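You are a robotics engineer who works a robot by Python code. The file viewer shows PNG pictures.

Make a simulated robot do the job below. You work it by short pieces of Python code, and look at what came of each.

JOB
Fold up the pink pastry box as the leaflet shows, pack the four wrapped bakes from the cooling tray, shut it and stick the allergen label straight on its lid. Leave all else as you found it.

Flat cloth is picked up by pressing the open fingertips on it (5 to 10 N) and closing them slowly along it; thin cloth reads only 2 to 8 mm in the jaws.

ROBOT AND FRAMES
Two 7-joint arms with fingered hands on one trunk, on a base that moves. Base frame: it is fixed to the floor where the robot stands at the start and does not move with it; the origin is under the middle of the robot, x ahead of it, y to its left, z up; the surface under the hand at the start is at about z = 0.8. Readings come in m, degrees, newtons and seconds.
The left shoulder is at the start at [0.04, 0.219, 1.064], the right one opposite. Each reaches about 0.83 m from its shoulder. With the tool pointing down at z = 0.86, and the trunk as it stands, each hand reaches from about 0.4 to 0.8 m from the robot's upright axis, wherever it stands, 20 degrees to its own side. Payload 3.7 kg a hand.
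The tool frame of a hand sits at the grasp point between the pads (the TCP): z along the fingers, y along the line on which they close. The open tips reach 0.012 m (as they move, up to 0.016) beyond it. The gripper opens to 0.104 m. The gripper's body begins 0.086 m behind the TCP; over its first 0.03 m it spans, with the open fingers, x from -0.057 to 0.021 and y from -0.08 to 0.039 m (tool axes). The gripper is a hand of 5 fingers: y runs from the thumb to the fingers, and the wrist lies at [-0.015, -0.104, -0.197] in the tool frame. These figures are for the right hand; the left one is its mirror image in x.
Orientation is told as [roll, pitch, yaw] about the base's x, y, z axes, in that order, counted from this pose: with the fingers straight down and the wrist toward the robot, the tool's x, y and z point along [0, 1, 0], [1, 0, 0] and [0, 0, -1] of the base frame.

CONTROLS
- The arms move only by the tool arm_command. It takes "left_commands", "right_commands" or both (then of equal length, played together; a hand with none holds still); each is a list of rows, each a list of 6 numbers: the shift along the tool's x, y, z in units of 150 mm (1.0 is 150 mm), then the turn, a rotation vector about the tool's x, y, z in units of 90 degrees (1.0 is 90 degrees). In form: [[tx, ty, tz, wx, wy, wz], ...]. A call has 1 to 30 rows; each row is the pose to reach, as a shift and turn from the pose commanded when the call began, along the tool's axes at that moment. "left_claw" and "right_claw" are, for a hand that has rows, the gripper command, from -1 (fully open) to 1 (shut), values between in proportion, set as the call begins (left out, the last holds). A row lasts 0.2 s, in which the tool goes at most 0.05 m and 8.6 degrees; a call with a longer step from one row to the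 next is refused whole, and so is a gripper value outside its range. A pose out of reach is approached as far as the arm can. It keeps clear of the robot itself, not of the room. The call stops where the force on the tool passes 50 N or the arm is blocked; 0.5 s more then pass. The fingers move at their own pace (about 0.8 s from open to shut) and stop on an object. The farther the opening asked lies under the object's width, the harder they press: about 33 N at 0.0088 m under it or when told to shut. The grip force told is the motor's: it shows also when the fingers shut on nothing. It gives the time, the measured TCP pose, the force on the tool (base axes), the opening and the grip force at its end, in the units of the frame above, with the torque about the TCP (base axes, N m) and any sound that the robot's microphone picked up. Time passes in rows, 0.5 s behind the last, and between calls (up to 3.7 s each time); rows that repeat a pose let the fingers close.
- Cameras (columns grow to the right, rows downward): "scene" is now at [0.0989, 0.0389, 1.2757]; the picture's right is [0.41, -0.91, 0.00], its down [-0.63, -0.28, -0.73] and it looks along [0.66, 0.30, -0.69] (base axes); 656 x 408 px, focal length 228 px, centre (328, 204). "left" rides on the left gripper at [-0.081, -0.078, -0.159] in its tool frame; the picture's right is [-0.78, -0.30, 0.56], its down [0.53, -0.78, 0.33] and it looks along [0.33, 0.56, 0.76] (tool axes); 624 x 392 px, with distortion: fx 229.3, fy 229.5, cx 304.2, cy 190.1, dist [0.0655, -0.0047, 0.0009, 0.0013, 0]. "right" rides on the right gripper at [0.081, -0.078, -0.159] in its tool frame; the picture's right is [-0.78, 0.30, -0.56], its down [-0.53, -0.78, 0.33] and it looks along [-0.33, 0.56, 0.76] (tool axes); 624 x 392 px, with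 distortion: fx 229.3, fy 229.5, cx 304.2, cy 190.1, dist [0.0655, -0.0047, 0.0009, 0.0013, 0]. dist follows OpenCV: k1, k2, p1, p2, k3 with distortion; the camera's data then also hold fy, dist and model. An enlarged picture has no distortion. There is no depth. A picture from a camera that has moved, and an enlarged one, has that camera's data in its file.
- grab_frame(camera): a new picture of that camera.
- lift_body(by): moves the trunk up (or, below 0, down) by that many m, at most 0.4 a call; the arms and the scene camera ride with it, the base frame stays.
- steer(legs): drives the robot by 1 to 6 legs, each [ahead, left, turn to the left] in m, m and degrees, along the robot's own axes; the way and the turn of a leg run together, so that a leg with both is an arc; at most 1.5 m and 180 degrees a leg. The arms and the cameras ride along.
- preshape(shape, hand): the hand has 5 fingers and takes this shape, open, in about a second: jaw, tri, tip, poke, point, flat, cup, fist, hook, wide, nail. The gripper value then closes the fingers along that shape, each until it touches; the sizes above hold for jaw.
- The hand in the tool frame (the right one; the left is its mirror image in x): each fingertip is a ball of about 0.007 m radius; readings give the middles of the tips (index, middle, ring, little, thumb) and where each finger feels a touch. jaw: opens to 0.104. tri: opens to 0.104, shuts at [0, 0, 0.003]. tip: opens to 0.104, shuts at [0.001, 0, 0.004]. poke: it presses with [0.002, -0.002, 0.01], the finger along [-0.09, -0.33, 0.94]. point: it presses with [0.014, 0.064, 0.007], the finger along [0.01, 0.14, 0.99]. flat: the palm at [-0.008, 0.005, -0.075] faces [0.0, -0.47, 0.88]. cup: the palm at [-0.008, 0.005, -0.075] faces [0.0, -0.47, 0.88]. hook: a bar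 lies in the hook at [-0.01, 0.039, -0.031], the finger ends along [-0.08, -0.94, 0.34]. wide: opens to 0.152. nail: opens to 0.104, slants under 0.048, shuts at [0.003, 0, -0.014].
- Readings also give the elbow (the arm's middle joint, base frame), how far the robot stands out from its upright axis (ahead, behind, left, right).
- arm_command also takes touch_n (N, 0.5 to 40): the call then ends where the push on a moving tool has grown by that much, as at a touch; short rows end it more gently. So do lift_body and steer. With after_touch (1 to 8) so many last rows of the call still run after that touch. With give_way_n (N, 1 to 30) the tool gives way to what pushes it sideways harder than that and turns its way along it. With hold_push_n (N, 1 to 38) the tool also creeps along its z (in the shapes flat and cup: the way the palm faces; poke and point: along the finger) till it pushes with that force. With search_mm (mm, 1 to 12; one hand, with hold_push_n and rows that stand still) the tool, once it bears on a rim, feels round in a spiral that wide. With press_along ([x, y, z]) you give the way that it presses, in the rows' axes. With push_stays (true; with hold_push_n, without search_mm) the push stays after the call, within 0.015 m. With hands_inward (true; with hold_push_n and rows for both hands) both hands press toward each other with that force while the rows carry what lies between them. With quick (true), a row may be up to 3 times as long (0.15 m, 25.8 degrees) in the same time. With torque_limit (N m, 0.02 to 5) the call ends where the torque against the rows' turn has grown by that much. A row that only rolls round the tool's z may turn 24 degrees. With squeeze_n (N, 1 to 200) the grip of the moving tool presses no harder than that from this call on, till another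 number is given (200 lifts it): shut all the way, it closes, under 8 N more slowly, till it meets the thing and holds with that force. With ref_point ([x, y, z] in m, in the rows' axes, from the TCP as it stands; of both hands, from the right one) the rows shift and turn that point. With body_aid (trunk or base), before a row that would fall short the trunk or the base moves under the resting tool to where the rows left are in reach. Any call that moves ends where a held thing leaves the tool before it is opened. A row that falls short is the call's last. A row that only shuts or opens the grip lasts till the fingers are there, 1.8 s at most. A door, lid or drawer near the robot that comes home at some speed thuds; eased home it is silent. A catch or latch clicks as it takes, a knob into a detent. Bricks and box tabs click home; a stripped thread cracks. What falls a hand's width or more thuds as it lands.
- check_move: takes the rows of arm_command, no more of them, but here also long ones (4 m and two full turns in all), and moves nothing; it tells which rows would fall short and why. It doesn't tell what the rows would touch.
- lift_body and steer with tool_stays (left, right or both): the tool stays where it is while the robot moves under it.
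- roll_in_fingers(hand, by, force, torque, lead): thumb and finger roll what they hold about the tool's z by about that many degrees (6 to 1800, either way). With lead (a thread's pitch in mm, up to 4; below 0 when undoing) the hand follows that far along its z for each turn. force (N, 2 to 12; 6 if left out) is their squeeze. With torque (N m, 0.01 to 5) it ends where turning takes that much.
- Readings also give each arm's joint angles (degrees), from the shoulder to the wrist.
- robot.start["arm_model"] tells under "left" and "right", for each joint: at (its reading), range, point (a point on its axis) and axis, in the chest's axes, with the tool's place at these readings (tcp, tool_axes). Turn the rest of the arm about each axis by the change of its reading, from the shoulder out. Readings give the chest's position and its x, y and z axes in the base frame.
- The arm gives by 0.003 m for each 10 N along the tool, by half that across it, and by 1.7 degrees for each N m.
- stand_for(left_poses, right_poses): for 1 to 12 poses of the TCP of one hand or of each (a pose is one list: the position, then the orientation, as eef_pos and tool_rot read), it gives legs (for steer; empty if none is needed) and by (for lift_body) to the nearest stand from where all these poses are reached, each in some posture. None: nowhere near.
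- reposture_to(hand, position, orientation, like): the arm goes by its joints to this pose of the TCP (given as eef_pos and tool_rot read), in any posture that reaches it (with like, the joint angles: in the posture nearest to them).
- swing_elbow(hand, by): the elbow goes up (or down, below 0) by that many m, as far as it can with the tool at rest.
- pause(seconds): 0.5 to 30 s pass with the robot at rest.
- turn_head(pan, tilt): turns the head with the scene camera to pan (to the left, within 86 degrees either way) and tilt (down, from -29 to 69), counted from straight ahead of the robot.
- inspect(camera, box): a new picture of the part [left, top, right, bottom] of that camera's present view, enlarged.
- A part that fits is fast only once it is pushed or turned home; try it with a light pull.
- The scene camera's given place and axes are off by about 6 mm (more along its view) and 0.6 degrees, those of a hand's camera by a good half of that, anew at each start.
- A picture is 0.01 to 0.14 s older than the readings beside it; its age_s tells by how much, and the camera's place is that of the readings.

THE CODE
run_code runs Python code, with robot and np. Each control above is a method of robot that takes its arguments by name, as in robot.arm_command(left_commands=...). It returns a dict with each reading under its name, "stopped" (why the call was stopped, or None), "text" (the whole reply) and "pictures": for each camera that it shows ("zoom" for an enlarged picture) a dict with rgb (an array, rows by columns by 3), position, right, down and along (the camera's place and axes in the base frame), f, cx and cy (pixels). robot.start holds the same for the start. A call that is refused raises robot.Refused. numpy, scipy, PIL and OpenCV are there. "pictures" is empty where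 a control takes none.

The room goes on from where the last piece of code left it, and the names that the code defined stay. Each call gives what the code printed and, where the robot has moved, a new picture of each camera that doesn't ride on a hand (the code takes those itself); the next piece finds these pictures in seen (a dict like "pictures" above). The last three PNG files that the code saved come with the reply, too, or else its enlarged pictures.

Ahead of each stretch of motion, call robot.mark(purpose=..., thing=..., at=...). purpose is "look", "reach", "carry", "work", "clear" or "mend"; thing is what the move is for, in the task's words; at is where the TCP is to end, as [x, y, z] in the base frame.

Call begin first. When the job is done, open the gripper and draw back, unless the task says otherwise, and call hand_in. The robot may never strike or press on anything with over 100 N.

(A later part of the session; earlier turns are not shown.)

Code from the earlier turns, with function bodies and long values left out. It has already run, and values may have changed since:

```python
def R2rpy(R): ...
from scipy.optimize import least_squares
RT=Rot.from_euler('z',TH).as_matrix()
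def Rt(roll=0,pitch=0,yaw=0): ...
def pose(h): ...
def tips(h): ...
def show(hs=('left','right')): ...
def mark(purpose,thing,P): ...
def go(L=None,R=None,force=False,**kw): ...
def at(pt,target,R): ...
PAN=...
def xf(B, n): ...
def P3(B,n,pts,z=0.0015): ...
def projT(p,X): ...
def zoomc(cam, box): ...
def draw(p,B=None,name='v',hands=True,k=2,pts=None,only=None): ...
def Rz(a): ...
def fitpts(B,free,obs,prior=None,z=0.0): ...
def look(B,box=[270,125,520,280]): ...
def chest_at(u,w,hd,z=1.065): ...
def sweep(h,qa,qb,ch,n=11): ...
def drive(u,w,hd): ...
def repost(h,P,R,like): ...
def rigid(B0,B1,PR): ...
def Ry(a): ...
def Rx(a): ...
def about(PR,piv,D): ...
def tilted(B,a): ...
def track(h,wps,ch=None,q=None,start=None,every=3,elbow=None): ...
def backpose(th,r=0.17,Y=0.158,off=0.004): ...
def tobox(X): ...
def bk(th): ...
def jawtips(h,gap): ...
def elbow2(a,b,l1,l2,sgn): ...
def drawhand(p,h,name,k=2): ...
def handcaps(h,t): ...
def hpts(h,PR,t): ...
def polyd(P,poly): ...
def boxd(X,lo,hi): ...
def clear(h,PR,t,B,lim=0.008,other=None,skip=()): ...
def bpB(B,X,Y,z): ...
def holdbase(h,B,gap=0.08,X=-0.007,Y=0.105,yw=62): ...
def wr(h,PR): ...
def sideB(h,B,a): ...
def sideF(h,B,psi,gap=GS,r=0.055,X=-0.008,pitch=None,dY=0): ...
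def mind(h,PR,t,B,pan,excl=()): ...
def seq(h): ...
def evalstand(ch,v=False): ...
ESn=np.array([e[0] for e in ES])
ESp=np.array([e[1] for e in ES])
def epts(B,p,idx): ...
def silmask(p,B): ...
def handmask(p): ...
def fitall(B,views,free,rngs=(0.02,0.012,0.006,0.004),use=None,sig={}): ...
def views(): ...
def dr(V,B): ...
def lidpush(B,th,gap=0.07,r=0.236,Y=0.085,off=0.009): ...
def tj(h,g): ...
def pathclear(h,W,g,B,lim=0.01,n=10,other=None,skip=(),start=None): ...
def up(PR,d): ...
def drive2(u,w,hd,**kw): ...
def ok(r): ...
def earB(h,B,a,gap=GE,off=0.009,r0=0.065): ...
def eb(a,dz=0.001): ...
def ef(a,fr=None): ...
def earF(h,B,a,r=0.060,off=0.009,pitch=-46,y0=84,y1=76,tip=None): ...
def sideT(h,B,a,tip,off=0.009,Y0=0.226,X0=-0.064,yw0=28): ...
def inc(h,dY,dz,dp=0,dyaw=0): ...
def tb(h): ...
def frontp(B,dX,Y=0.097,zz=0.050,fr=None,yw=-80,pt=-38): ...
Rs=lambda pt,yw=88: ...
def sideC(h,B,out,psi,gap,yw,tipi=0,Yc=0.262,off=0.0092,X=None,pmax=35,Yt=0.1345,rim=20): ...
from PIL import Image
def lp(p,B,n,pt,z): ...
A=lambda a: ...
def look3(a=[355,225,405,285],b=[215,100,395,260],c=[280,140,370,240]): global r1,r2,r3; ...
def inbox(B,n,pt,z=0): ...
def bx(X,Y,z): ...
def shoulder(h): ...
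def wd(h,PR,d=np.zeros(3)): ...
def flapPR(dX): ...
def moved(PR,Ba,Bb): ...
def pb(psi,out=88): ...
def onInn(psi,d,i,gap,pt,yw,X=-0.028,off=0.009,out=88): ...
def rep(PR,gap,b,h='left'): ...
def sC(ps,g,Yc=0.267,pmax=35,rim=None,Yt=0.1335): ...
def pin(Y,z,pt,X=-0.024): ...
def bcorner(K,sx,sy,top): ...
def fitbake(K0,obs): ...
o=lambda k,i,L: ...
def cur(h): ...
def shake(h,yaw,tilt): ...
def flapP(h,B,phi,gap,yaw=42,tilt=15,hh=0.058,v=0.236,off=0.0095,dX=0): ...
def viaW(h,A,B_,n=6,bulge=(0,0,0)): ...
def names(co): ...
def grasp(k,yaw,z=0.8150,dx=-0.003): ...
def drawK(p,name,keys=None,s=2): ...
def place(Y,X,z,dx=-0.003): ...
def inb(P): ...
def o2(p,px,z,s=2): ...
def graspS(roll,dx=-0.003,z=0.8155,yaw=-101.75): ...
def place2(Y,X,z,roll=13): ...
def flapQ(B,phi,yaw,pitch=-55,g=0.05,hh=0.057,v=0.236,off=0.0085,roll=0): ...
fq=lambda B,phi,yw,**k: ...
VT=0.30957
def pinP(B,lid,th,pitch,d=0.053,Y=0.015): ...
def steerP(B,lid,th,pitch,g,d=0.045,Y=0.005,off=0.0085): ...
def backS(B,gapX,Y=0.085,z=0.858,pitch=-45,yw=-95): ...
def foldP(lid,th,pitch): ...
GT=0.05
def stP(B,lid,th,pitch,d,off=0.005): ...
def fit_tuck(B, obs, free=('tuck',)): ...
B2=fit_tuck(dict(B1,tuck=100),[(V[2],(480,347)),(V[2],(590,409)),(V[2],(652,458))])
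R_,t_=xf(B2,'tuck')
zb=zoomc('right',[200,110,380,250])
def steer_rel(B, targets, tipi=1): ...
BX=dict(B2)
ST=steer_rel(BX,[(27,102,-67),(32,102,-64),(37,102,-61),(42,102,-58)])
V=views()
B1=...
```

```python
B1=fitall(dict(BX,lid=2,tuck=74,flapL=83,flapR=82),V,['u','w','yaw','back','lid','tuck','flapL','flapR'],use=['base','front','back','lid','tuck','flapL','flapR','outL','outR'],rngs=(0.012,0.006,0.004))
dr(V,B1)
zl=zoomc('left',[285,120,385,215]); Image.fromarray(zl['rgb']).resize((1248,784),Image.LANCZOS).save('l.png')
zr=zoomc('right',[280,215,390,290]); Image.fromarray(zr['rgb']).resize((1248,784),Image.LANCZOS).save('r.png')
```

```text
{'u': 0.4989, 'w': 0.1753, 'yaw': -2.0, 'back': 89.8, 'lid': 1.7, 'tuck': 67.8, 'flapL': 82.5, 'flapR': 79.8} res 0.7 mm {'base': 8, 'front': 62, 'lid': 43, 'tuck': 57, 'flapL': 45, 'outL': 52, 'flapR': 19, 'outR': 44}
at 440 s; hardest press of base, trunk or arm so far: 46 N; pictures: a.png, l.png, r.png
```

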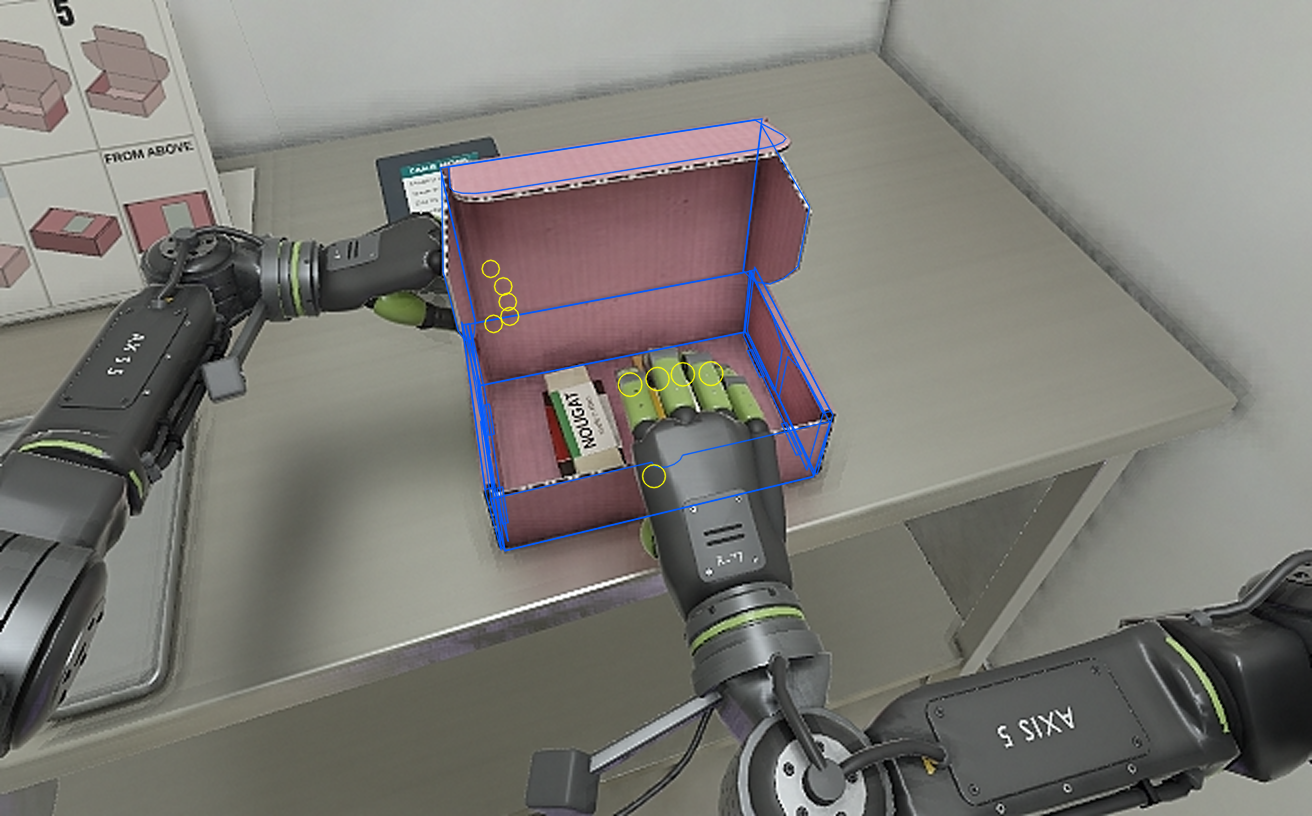

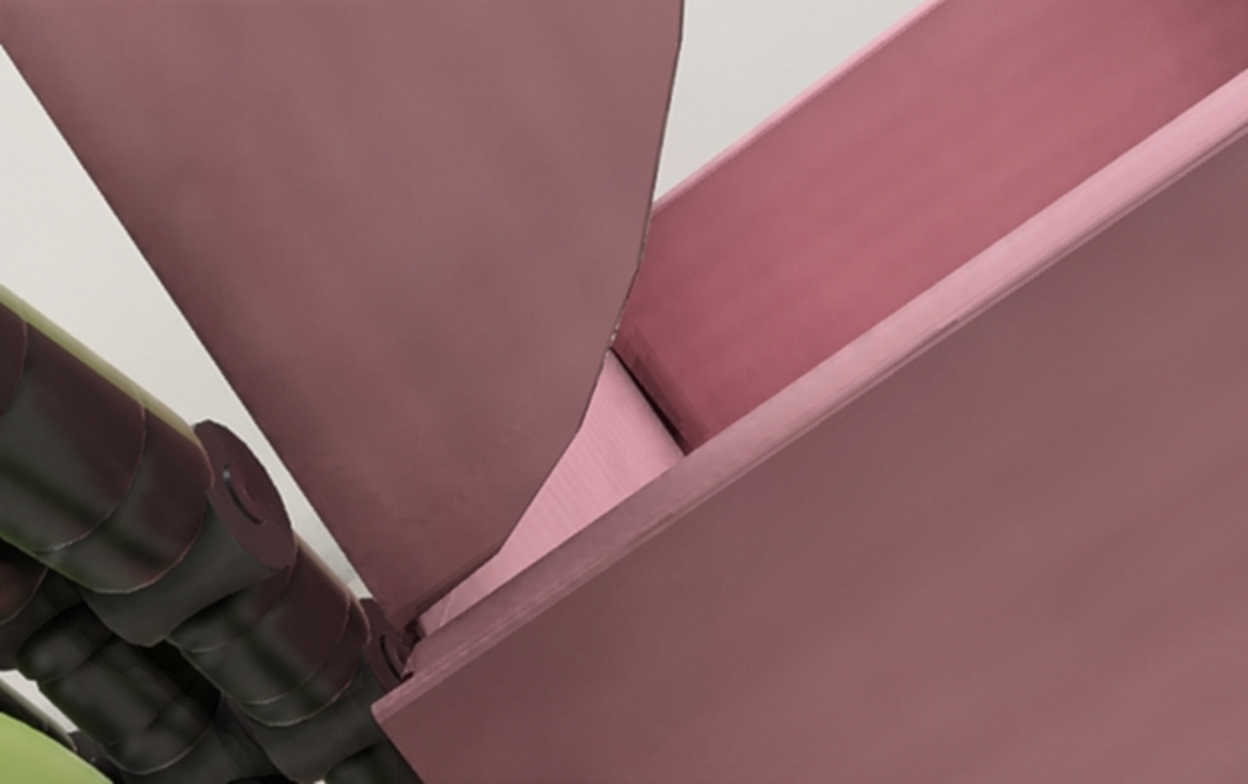

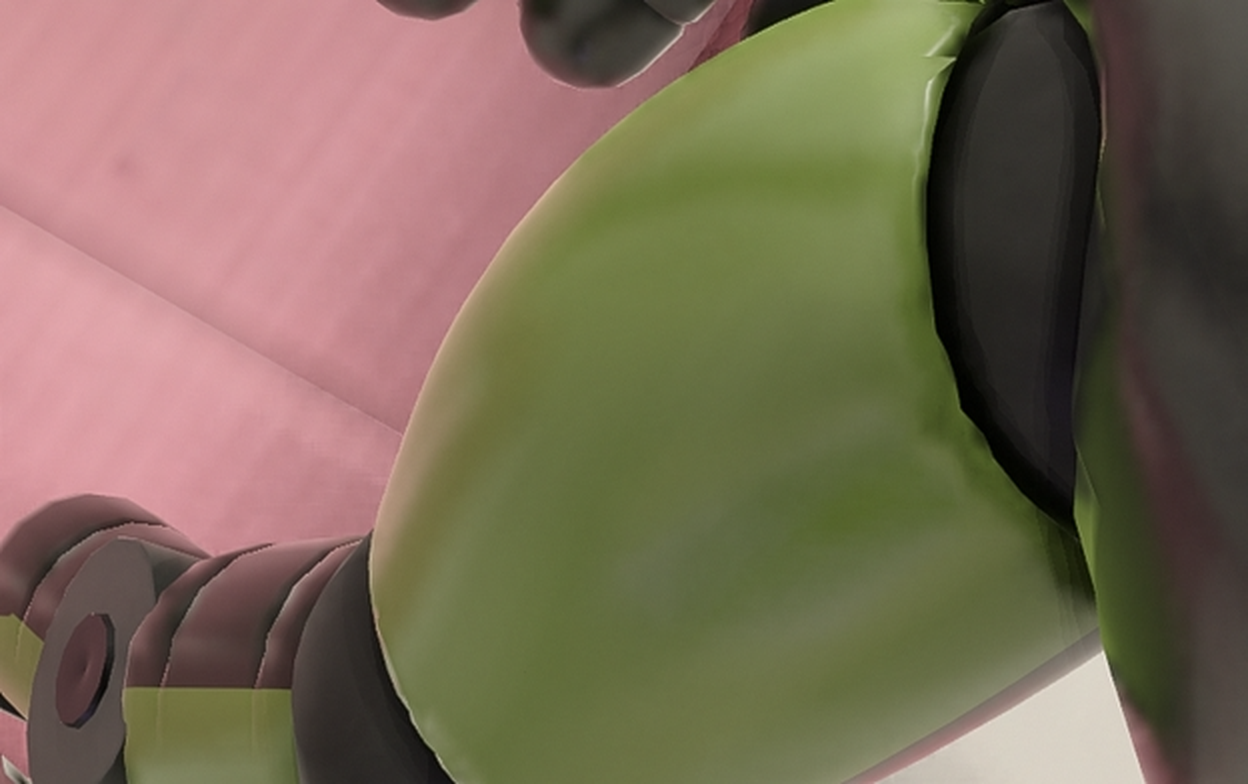

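```python
BX=dict(B1)
z1=zoomc('scene',[252,180,312,240]); draw(z1,BX,'a',hands=False,only=[])
Image.fromarray(z1['rgb']).resize((1312,816),Image.LANCZOS).save('a.png')
z2=zoomc('scene',[335,170,395,230]); Image.fromarray(z2['rgb']).resize((1312,816),Image.LANCZOS).save('l.png')
z3=zoomc('right',[135,150,235,225]); Image.fromarray(z3['rgb']).resize((1248,784),Image.LANCZOS).save('r.png')
print(inb(RT.T@z1['position']),inb(RT.T@z3['position']))
```

```text
[-0.3839  0.0905  0.546 ] [-0.2628  0.0998  0.1421]
at 440 s; hardest press of base, trunk or arm so far: 46 N; pictures: a.png, l.png, r.png
```

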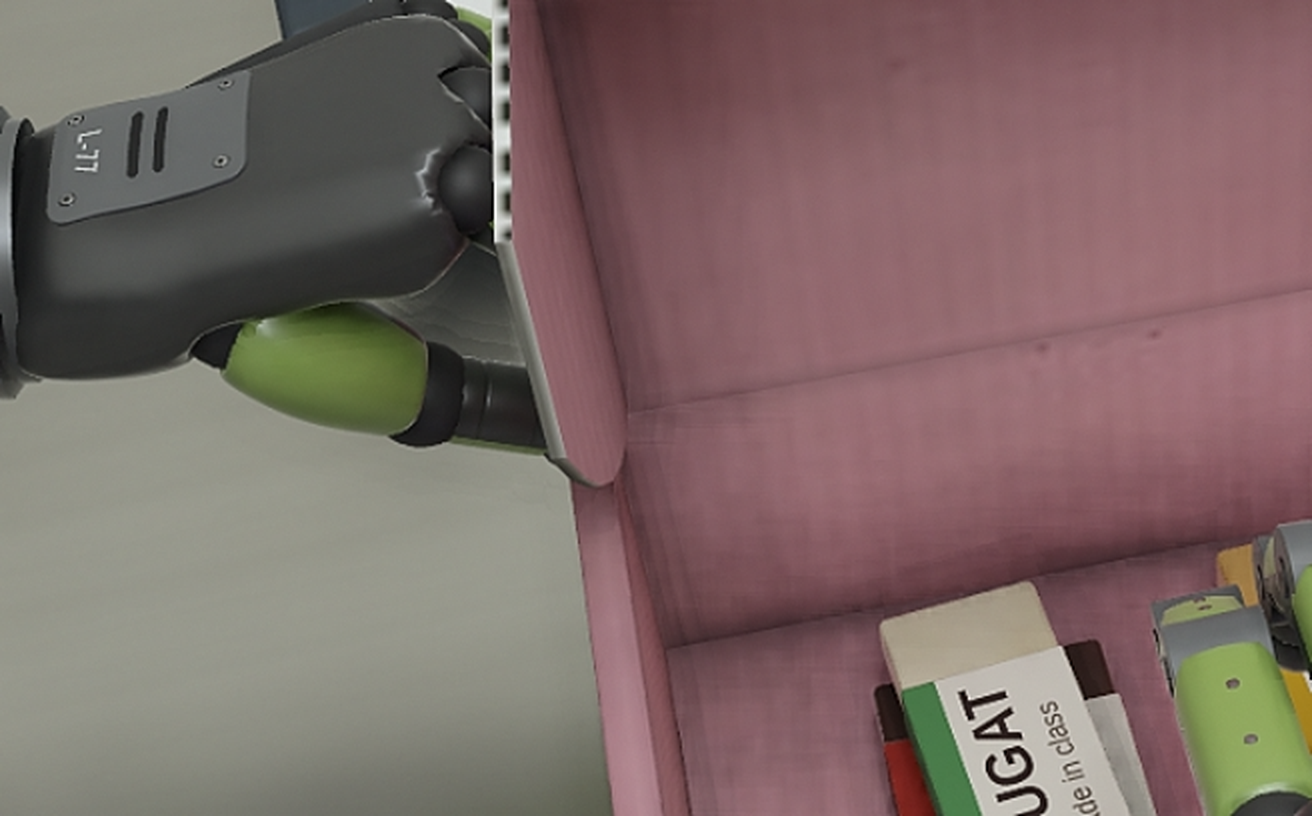

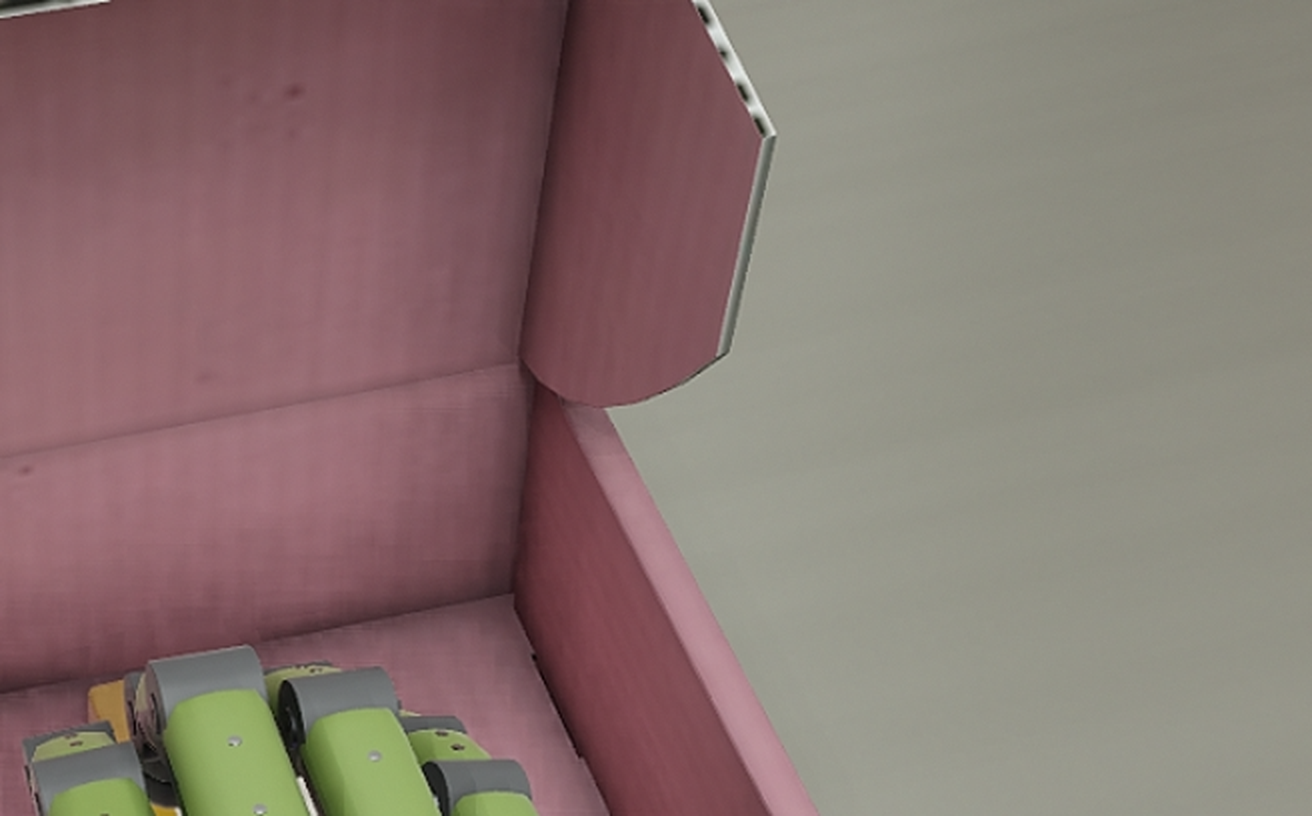

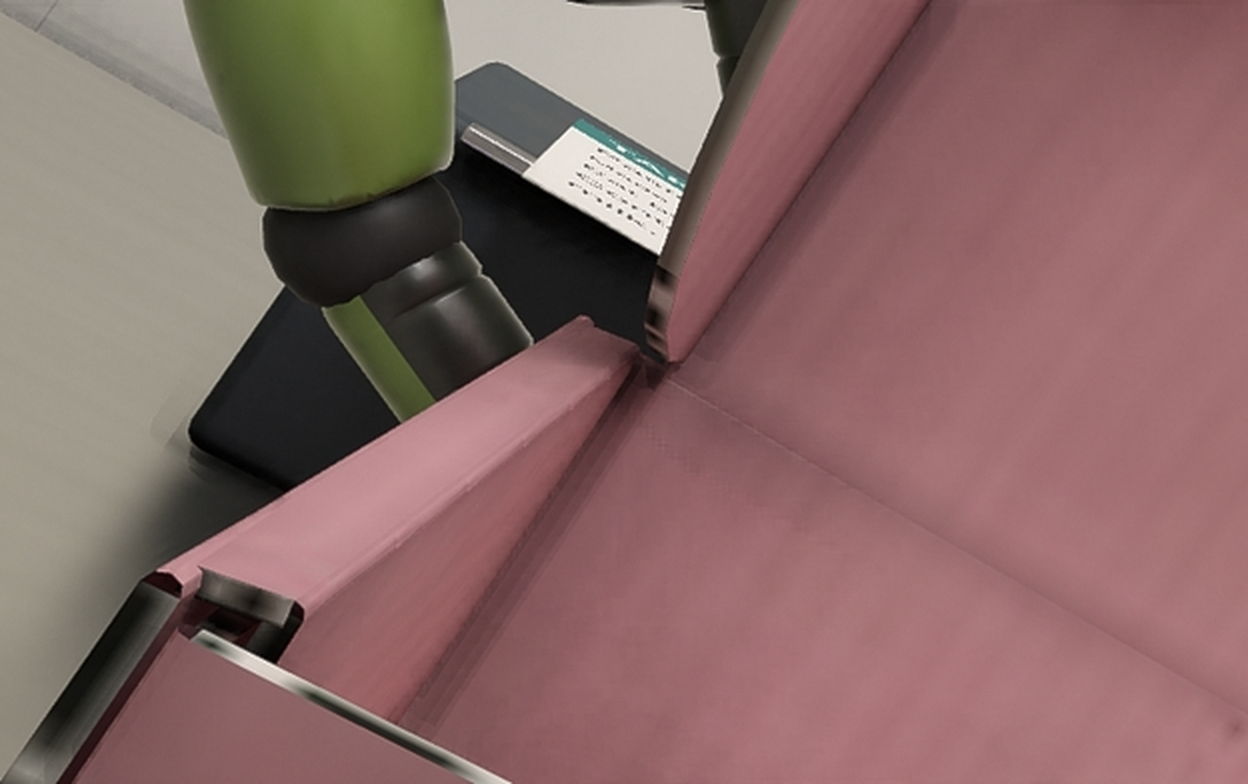

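```python
BX=dict(B1,tuck=69)
GS2=0.055; tS=tj('right',GS2)
def strP(B,lid,th,pitch,d,off=0.0075,Y=0.0):
    b=dict(B,lid=lid,tuck=th); c=P3(b,'tuck',(VT+d,Y),-off)[0]
    return at(tS[4],c,Rz(B['yaw'])@Rt(0,pitch,0)),b
def fing(PR,b):
    R_,t_=xf(b,'lid'); return np.round(((tS[:3]@PR[1].T+PR[0])-t_)@R_-[VT,0,0],4)[:, [0,2]].tolist()
def solve_pitch(B,lid,th,d,zf=-0.008):
    from scipy.optimize import brentq
    return brentq(lambda pt: fing(*strP(B,lid,th,pt,d))[1][1]-zf,-70,50)
for lid,th,d in ((1.7,69,0.042),(8,80,0.040),(20,88,0.038),(32,92,0.036),(42,94,0.035),(52,98,0.035),(62,101,0.035),(70,100,0.035),(78,95,0.035)):
    ps=solve_pitch(BX,lid,th,d); pt=min(ps,-4)
    PR,b=strP(BX,lid,th,pt,d)
    print(lid,round(ps,1),np.round(PR[0],3),wd('right',PR),fing(PR,b),'|',clear('right',PR,tS,b,lim=0.01,other=('left',pose('left'),tj('left',0.004))),inbox(b,'tuck',(VT+0.075,0),-0.0014))
```

```text
Traceback (most recent call last):
  File "code248", line 13, in <module>
    ps=solve_pitch(BX,lid,th,d); pt=min(ps,-4)
  File "code248", line 11, in solve_pitch
    return brentq(lambda pt: fing(*strP(B,lid,th,pt,d))[1][1]-zf,-70,50)
ValueError: f(a) and f(b) must have different signs
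at 440 s; hardest press of base, trunk or arm so far: 46 N; pictures: none, as the robot has not moved
```

```python
def solve_pitch(B,lid,th,d,zf=-0.008):
    ps=np.arange(-80,80,0.25); z=np.array([fing(*strP(B,lid,th,pt,d))[1][1] for pt in ps[::8]])
    i=np.where(z>zf)[0]
    if not len(i): return 80
    i=i[0]; return float(np.interp(zf,z[i-1:i+1],ps[::8][i-1:i+1]))
for lid,th,d in ((1.7,69,0.042),(8,80,0.040),(20,88,0.038),(32,92,0.036),(42,94,0.035),(52,98,0.035),(62,101,0.035),(70,100,0.035),(78,95,0.035)):
    ps=solve_pitch(BX,lid,th,d); pt=min(ps,-4)
    PR,b=strP(BX,lid,th,pt,d)
    print(lid,round(ps,1),np.round(PR[0],3),wd('right',PR),fing(PR,b),'|',clear('right',PR,tS,b,lim=0.01,other=('left',pose('left'),tj('left',0.004))),inbox(b,'tuck',(VT+0.075,0),-0.0014))
```

```text
Traceback (most recent call last):
  File "code249", line 8, in <module>
    ps=solve_pitch(BX,lid,th,d); pt=min(ps,-4)
  File "code249", line 6, in solve_pitch
    i=i[0]; return float(np.interp(zf,z[i-1:i+1],ps[::8][i-1:i+1]))
                         ~~~~~~~~~^^^^^^^^^^^^^^^^^^^^^^^^^^^^^^^^
ValueError: array of sample points is empty
at 440 s; hardest press of base, trunk or arm so far: 46 N; pictures: none, as the robot has not moved
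```

```python
def solve_pitch(B,lid,th,d,zf=-0.008):
    ps=np.arange(-lid-10,80,2.0); z=np.array([fing(*strP(B,lid,th,pt,d))[1][1] for pt in ps])
    i=np.where(z>zf)[0]
    if not len(i) or i[0]==0: return 80
    i=i[0]; return float(np.interp(zf,z[i-1:i+1],ps[i-1:i+1]))
for lid,th,d in ((1.7,69,0.042),(8,80,0.040),(20,88,0.038),(32,92,0.036),(42,94,0.035),(52,98,0.035),(62,101,0.035),(70,100,0.035),(78,95,0.035)):
    ps=solve_pitch(BX,lid,th,d); pt=min(ps,-4)
    PR,b=strP(BX,lid,th,pt,d)
    print(lid,round(ps,1),np.round(PR[0],3),wd('right',PR),fing(PR,b),'|',clear('right',PR,tS,b,lim=0.01,other=('left',pose('left'),tj('left',0.004))),inbox(b,'tuck',(VT+0.075,0),-0.0014))
```

```text
1.7 47.8 [0.573 0.173 1.058] 0.459 [[0.0241, -0.0335], [0.0236, -0.0335], [0.0276, -0.0343]] | thumb2/tuck:-1 thumb1/tuck:10 [[ 0.0056 -0.      0.2563]]
8 39.8 [0.553 0.173 1.044] 0.436 [[0.0087, -0.0317], [0.0082, -0.0317], [0.0121, -0.0329]] | thumb2/tuck:-1 [[-0.0159 -0.      0.2329]]
20 28.2 [0.523 0.174 1.023] 0.405 [[-0.0112, -0.0294], [-0.0117, -0.0292], [-0.0081, -0.0313]] | thumb2/tuck:-1 [[-0.044  -0.      0.1994]]
32 17.8 [0.499 0.175 1.   ] 0.377 [[-0.0273, -0.0252], [-0.0278, -0.025], [-0.0247, -0.0277]] | thumb2/tuck:-2 [[-0.0642 -0.      0.1664]]
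42 8.6 [0.482 0.176 0.978] 0.359 [[-0.0386, -0.0193], [-0.0391, -0.0189], [-0.0365, -0.0222]] | thumb2/tuck:-2 middle2/lid:10 [[-0.0758  0.      0.1382]]
52 -1.7 [0.469 0.176 0.951] 0.346 [[-0.05, -0.0106], [-0.0503, -0.0102], [-0.0484, -0.0138]] | thumb2/tuck:-2 middle2/lid:1 index2/lid:2 ring2/lid:5 [[-0.0798  0.      0.1073]]
62 -11.8 [0.46  0.177 0.929] 0.317 [[-0.0536, -0.0084], [-0.0539, -0.008], [-0.0521, -0.0117]] | index2/lid:-1 middle2/lid:-1 thumb2/tuck:-1 ring2/lid:3 [[-0.079  -0.      0.0778]]
70 -19.8 [0.454 0.177 0.912] 0.298 [[-0.053, -0.0085], [-0.0533, -0.008], [-0.0515, -0.0118]] | thumb2/tuck:-2 index2/lid:-1 middle2/lid:-1 ring2/lid:3 [[-0.0789 -0.      0.0559]]
78 -27.5 [0.447 0.177 0.895] 0.29 [[-0.0501, -0.0084], [-0.0504, -0.008], [-0.0486, -0.0117]] | thumb2/tuck:-2 index2/lid:-1 middle2/lid:-1 thumb2/front:0 ring2/lid:3 [[-0.0811  0.      0.0347]]
at 440 s; hardest press of base, trunk or arm so far: 46 N; pictures: none, as the robot has not moved
```

```python
GS2=0.05; tS=tj('right',GS2)
C0=strP(BX,1.7,69,-6,0.041)[0]
WR=[(np.array([0.425,0.188,0.98]),Rz(-2)@Rt(0,-45,0)),(np.array([0.47,0.18,1.075]),Rz(-2)@Rt(0,-24,0)),(np.array([0.53,0.175,1.092]),Rz(-2)@Rt(0,-12,0)),up(C0,[-0.002,0,0.014])]
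pathclear('right',WR,GS2,BX,lim=0.016,n=30)
SEQ=[(8,80,-4,0.040),(16,86,-2,0.039),(26,90,0,0.0375)]
S1=[strP(BX,*s,off=0.006)[0] for s in SEQ]
S2=[strP(BX,l,th,min(0,solve_pitch(BX,l,th,d)),d)[0] for l,th,d in ((36,92,0.036),(50,97,0.035),(62,101,0.035),(76,96,0.035))]
print([round(solve_pitch(BX,l,th,d),1) for l,th,d in ((36,92,0.036),(50,97,0.035),(62,101,0.035),(76,96,0.035))])
go(R=WR+[C0]+S1+S2,check=True,step=0.03)
```

```text
r 13 [0.453 0.183 1.039] index2/tuck:13 middle2/tuck:13 ring2/tuck:14
r 14 [0.457 0.182 1.047] middle2/tuck:9 index2/tuck:10 ring2/tuck:11
r 15 [0.461 0.182 1.056] middle2/tuck:8 index2/tuck:9 ring2/tuck:12
r 16 [0.465 0.181 1.064] middle2/tuck:11 index2/tuck:12 ring2/tuck:15
r 25 [0.537 0.175 1.089] thumb2/tuck:14
r 26 [0.545 0.174 1.085] thumb2/tuck:13
r 27 [0.553 0.174 1.08 ] thumb2/tuck:12
r 28 [0.561 0.173 1.076] thumb2/tuck:12
r 29 [0.569 0.173 1.072] thumb2/tuck:11
[10.0, -3.3, -15.4, -29.2]
18 every row is in reach
right fingertips at the last pose, as now bent (base frame): [[0.398, 0.316, 0.913], [0.403, 0.3, 0.913], [0.406, 0.283, 0.917], [0.406, 0.267, 0.928], [0.345, 0.295, 0.882]]
at 440 s; hardest press of base, trunk or arm so far: 46 N; pictures: scene
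```

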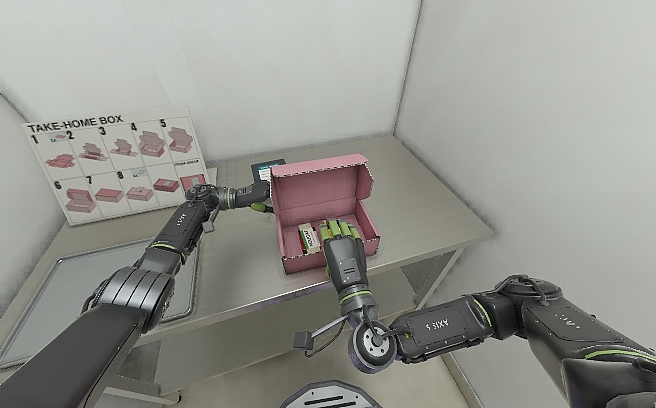

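```python
WR[1]=(np.array([0.452,0.18,1.075]),WR[1][1]); WR[2]=(np.array([0.52,0.175,1.097]),WR[2][1])
pathclear('right',WR,GS2,BX,lim=0.013,n=30)
mark('mend','lid of the box',C0[0])
ok(go(R=WR,step=0.03,rstep=7,quiet=True))
mark('work','lid of the box',S1[-1][0])
ok(go(R=[C0]+S1,step=0.011,rstep=4))
V=views()
B1=fitall(dict(BX,lid=26,tuck=90),V,['u','w','yaw','back','lid','flapL','flapR'],use=['base','front','back','lid','flapL','flapR','outL','outR'],rngs=(0.012,0.006,0.004))
B1=fitall(B1,V,['tuck'],use=['tuck'],rngs=(0.01,0.005))
R_,t_=xf(B1,'tuck'); print(np.round((tips('right')[4]-t_)@R_-[VT,0,0],4))
dr(V,B1)
```

```text
r 27 [0.552 0.174 1.081] thumb2/tuck:12
r 28 [0.561 0.173 1.077] thumb2/tuck:12
r 29 [0.569 0.173 1.072] thumb2/tuck:11
stopped: None {'right_touch': [None, None, None, None, [0.0004, -0.0294, 0.0082]]}
right P [0.5084 0.175  1.0085] rpy [-0.2  0.3 -2. ] F [ 0.8 -0.6  3.3] T [ 0.01  0.14 -0.01] gap 0.0494 ff 0.0 el [ 0.29 -0.05  1.05] q [  70   19  -52  106   42 -105   53]
{'u': 0.4993, 'w': 0.1751, 'yaw': -2.4, 'back': 89.4, 'lid': 21.9, 'flapL': 85.1, 'flapR': 80.7} res 0.8 mm {'base': 5, 'front': 59, 'lid': 32, 'flapL': 35, 'outL': 41, 'flapR': 15, 'outR': 24}
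{'tuck': 93.1} res 1.1 mm {'tuck': 31}
[ 0.0497  0.0002 -0.0051]
at 445 s; hardest press of base, trunk or arm so far: 46 N; pictures: scene, a.png, l.png, r.png
```

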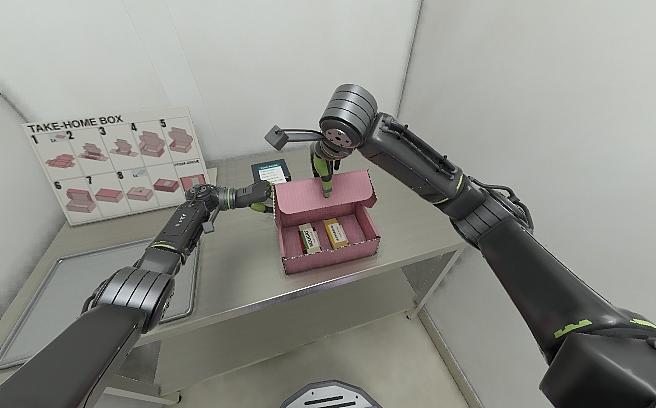

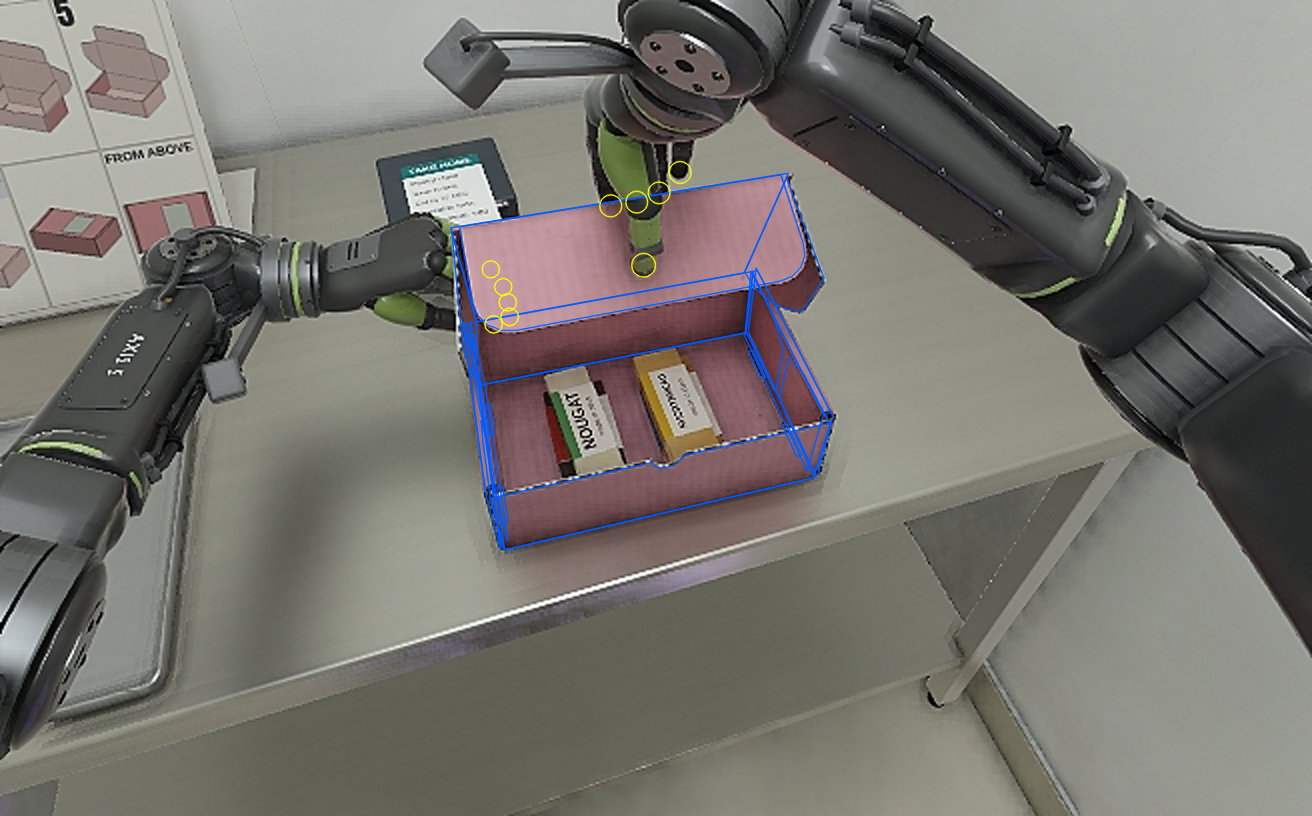

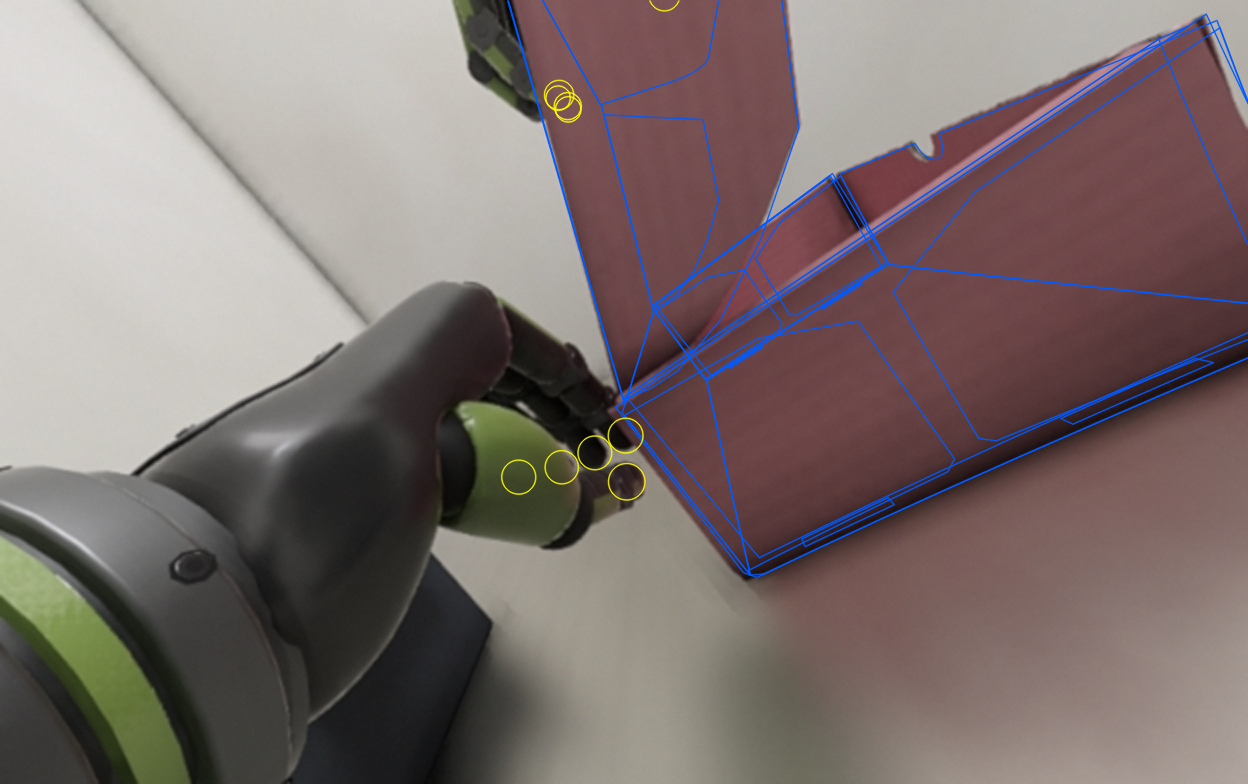

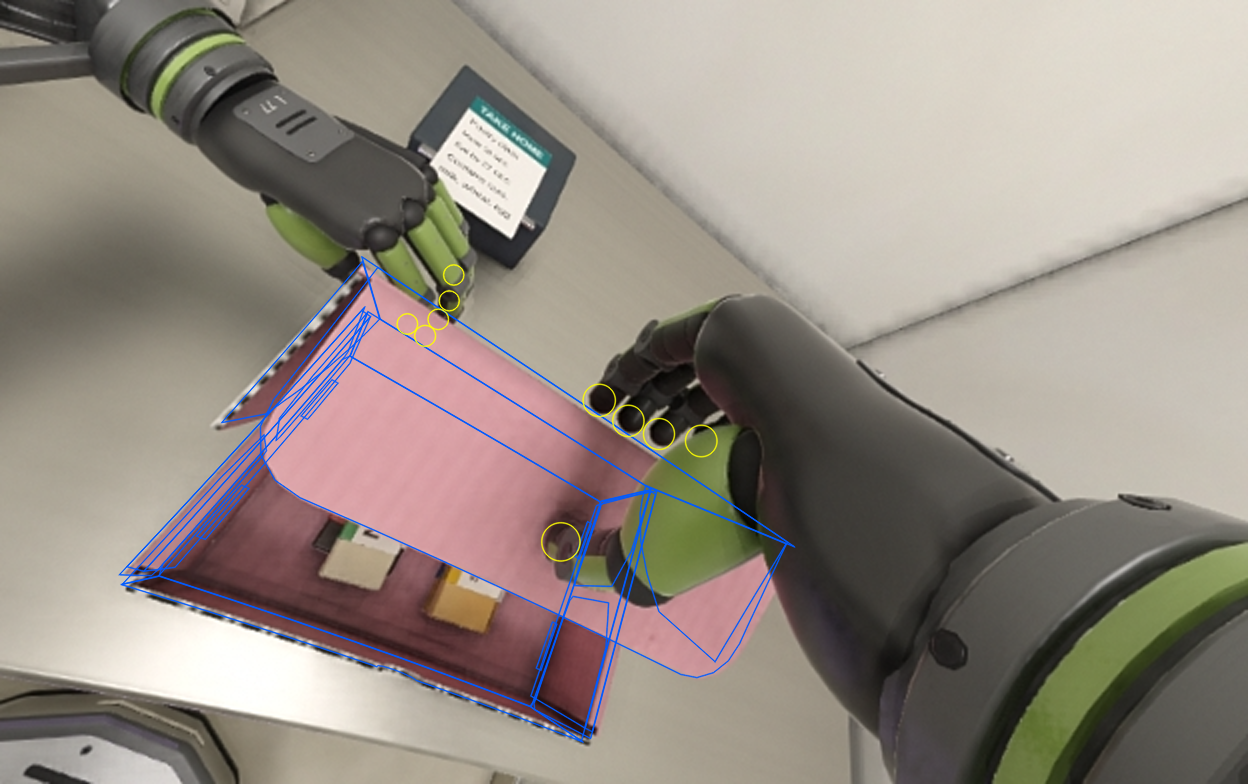

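```python
z1=zoomc('scene',[252,190,312,250]); Image.fromarray(z1['rgb']).resize((1312,816),Image.LANCZOS).save('a.png')
z2=zoomc('scene',[340,185,390,235]); Image.fromarray(z2['rgb']).resize((1312,816),Image.LANCZOS).save('r.png')
z3=zoomc('left',[295,120,405,215]); Image.fromarray(z3['rgb']).resize((1248,784),Image.LANCZOS).save('l.png')
```

```text
at 445 s; hardest press of base, trunk or arm so far: 46 N; pictures: a.png, r.png, l.png
```

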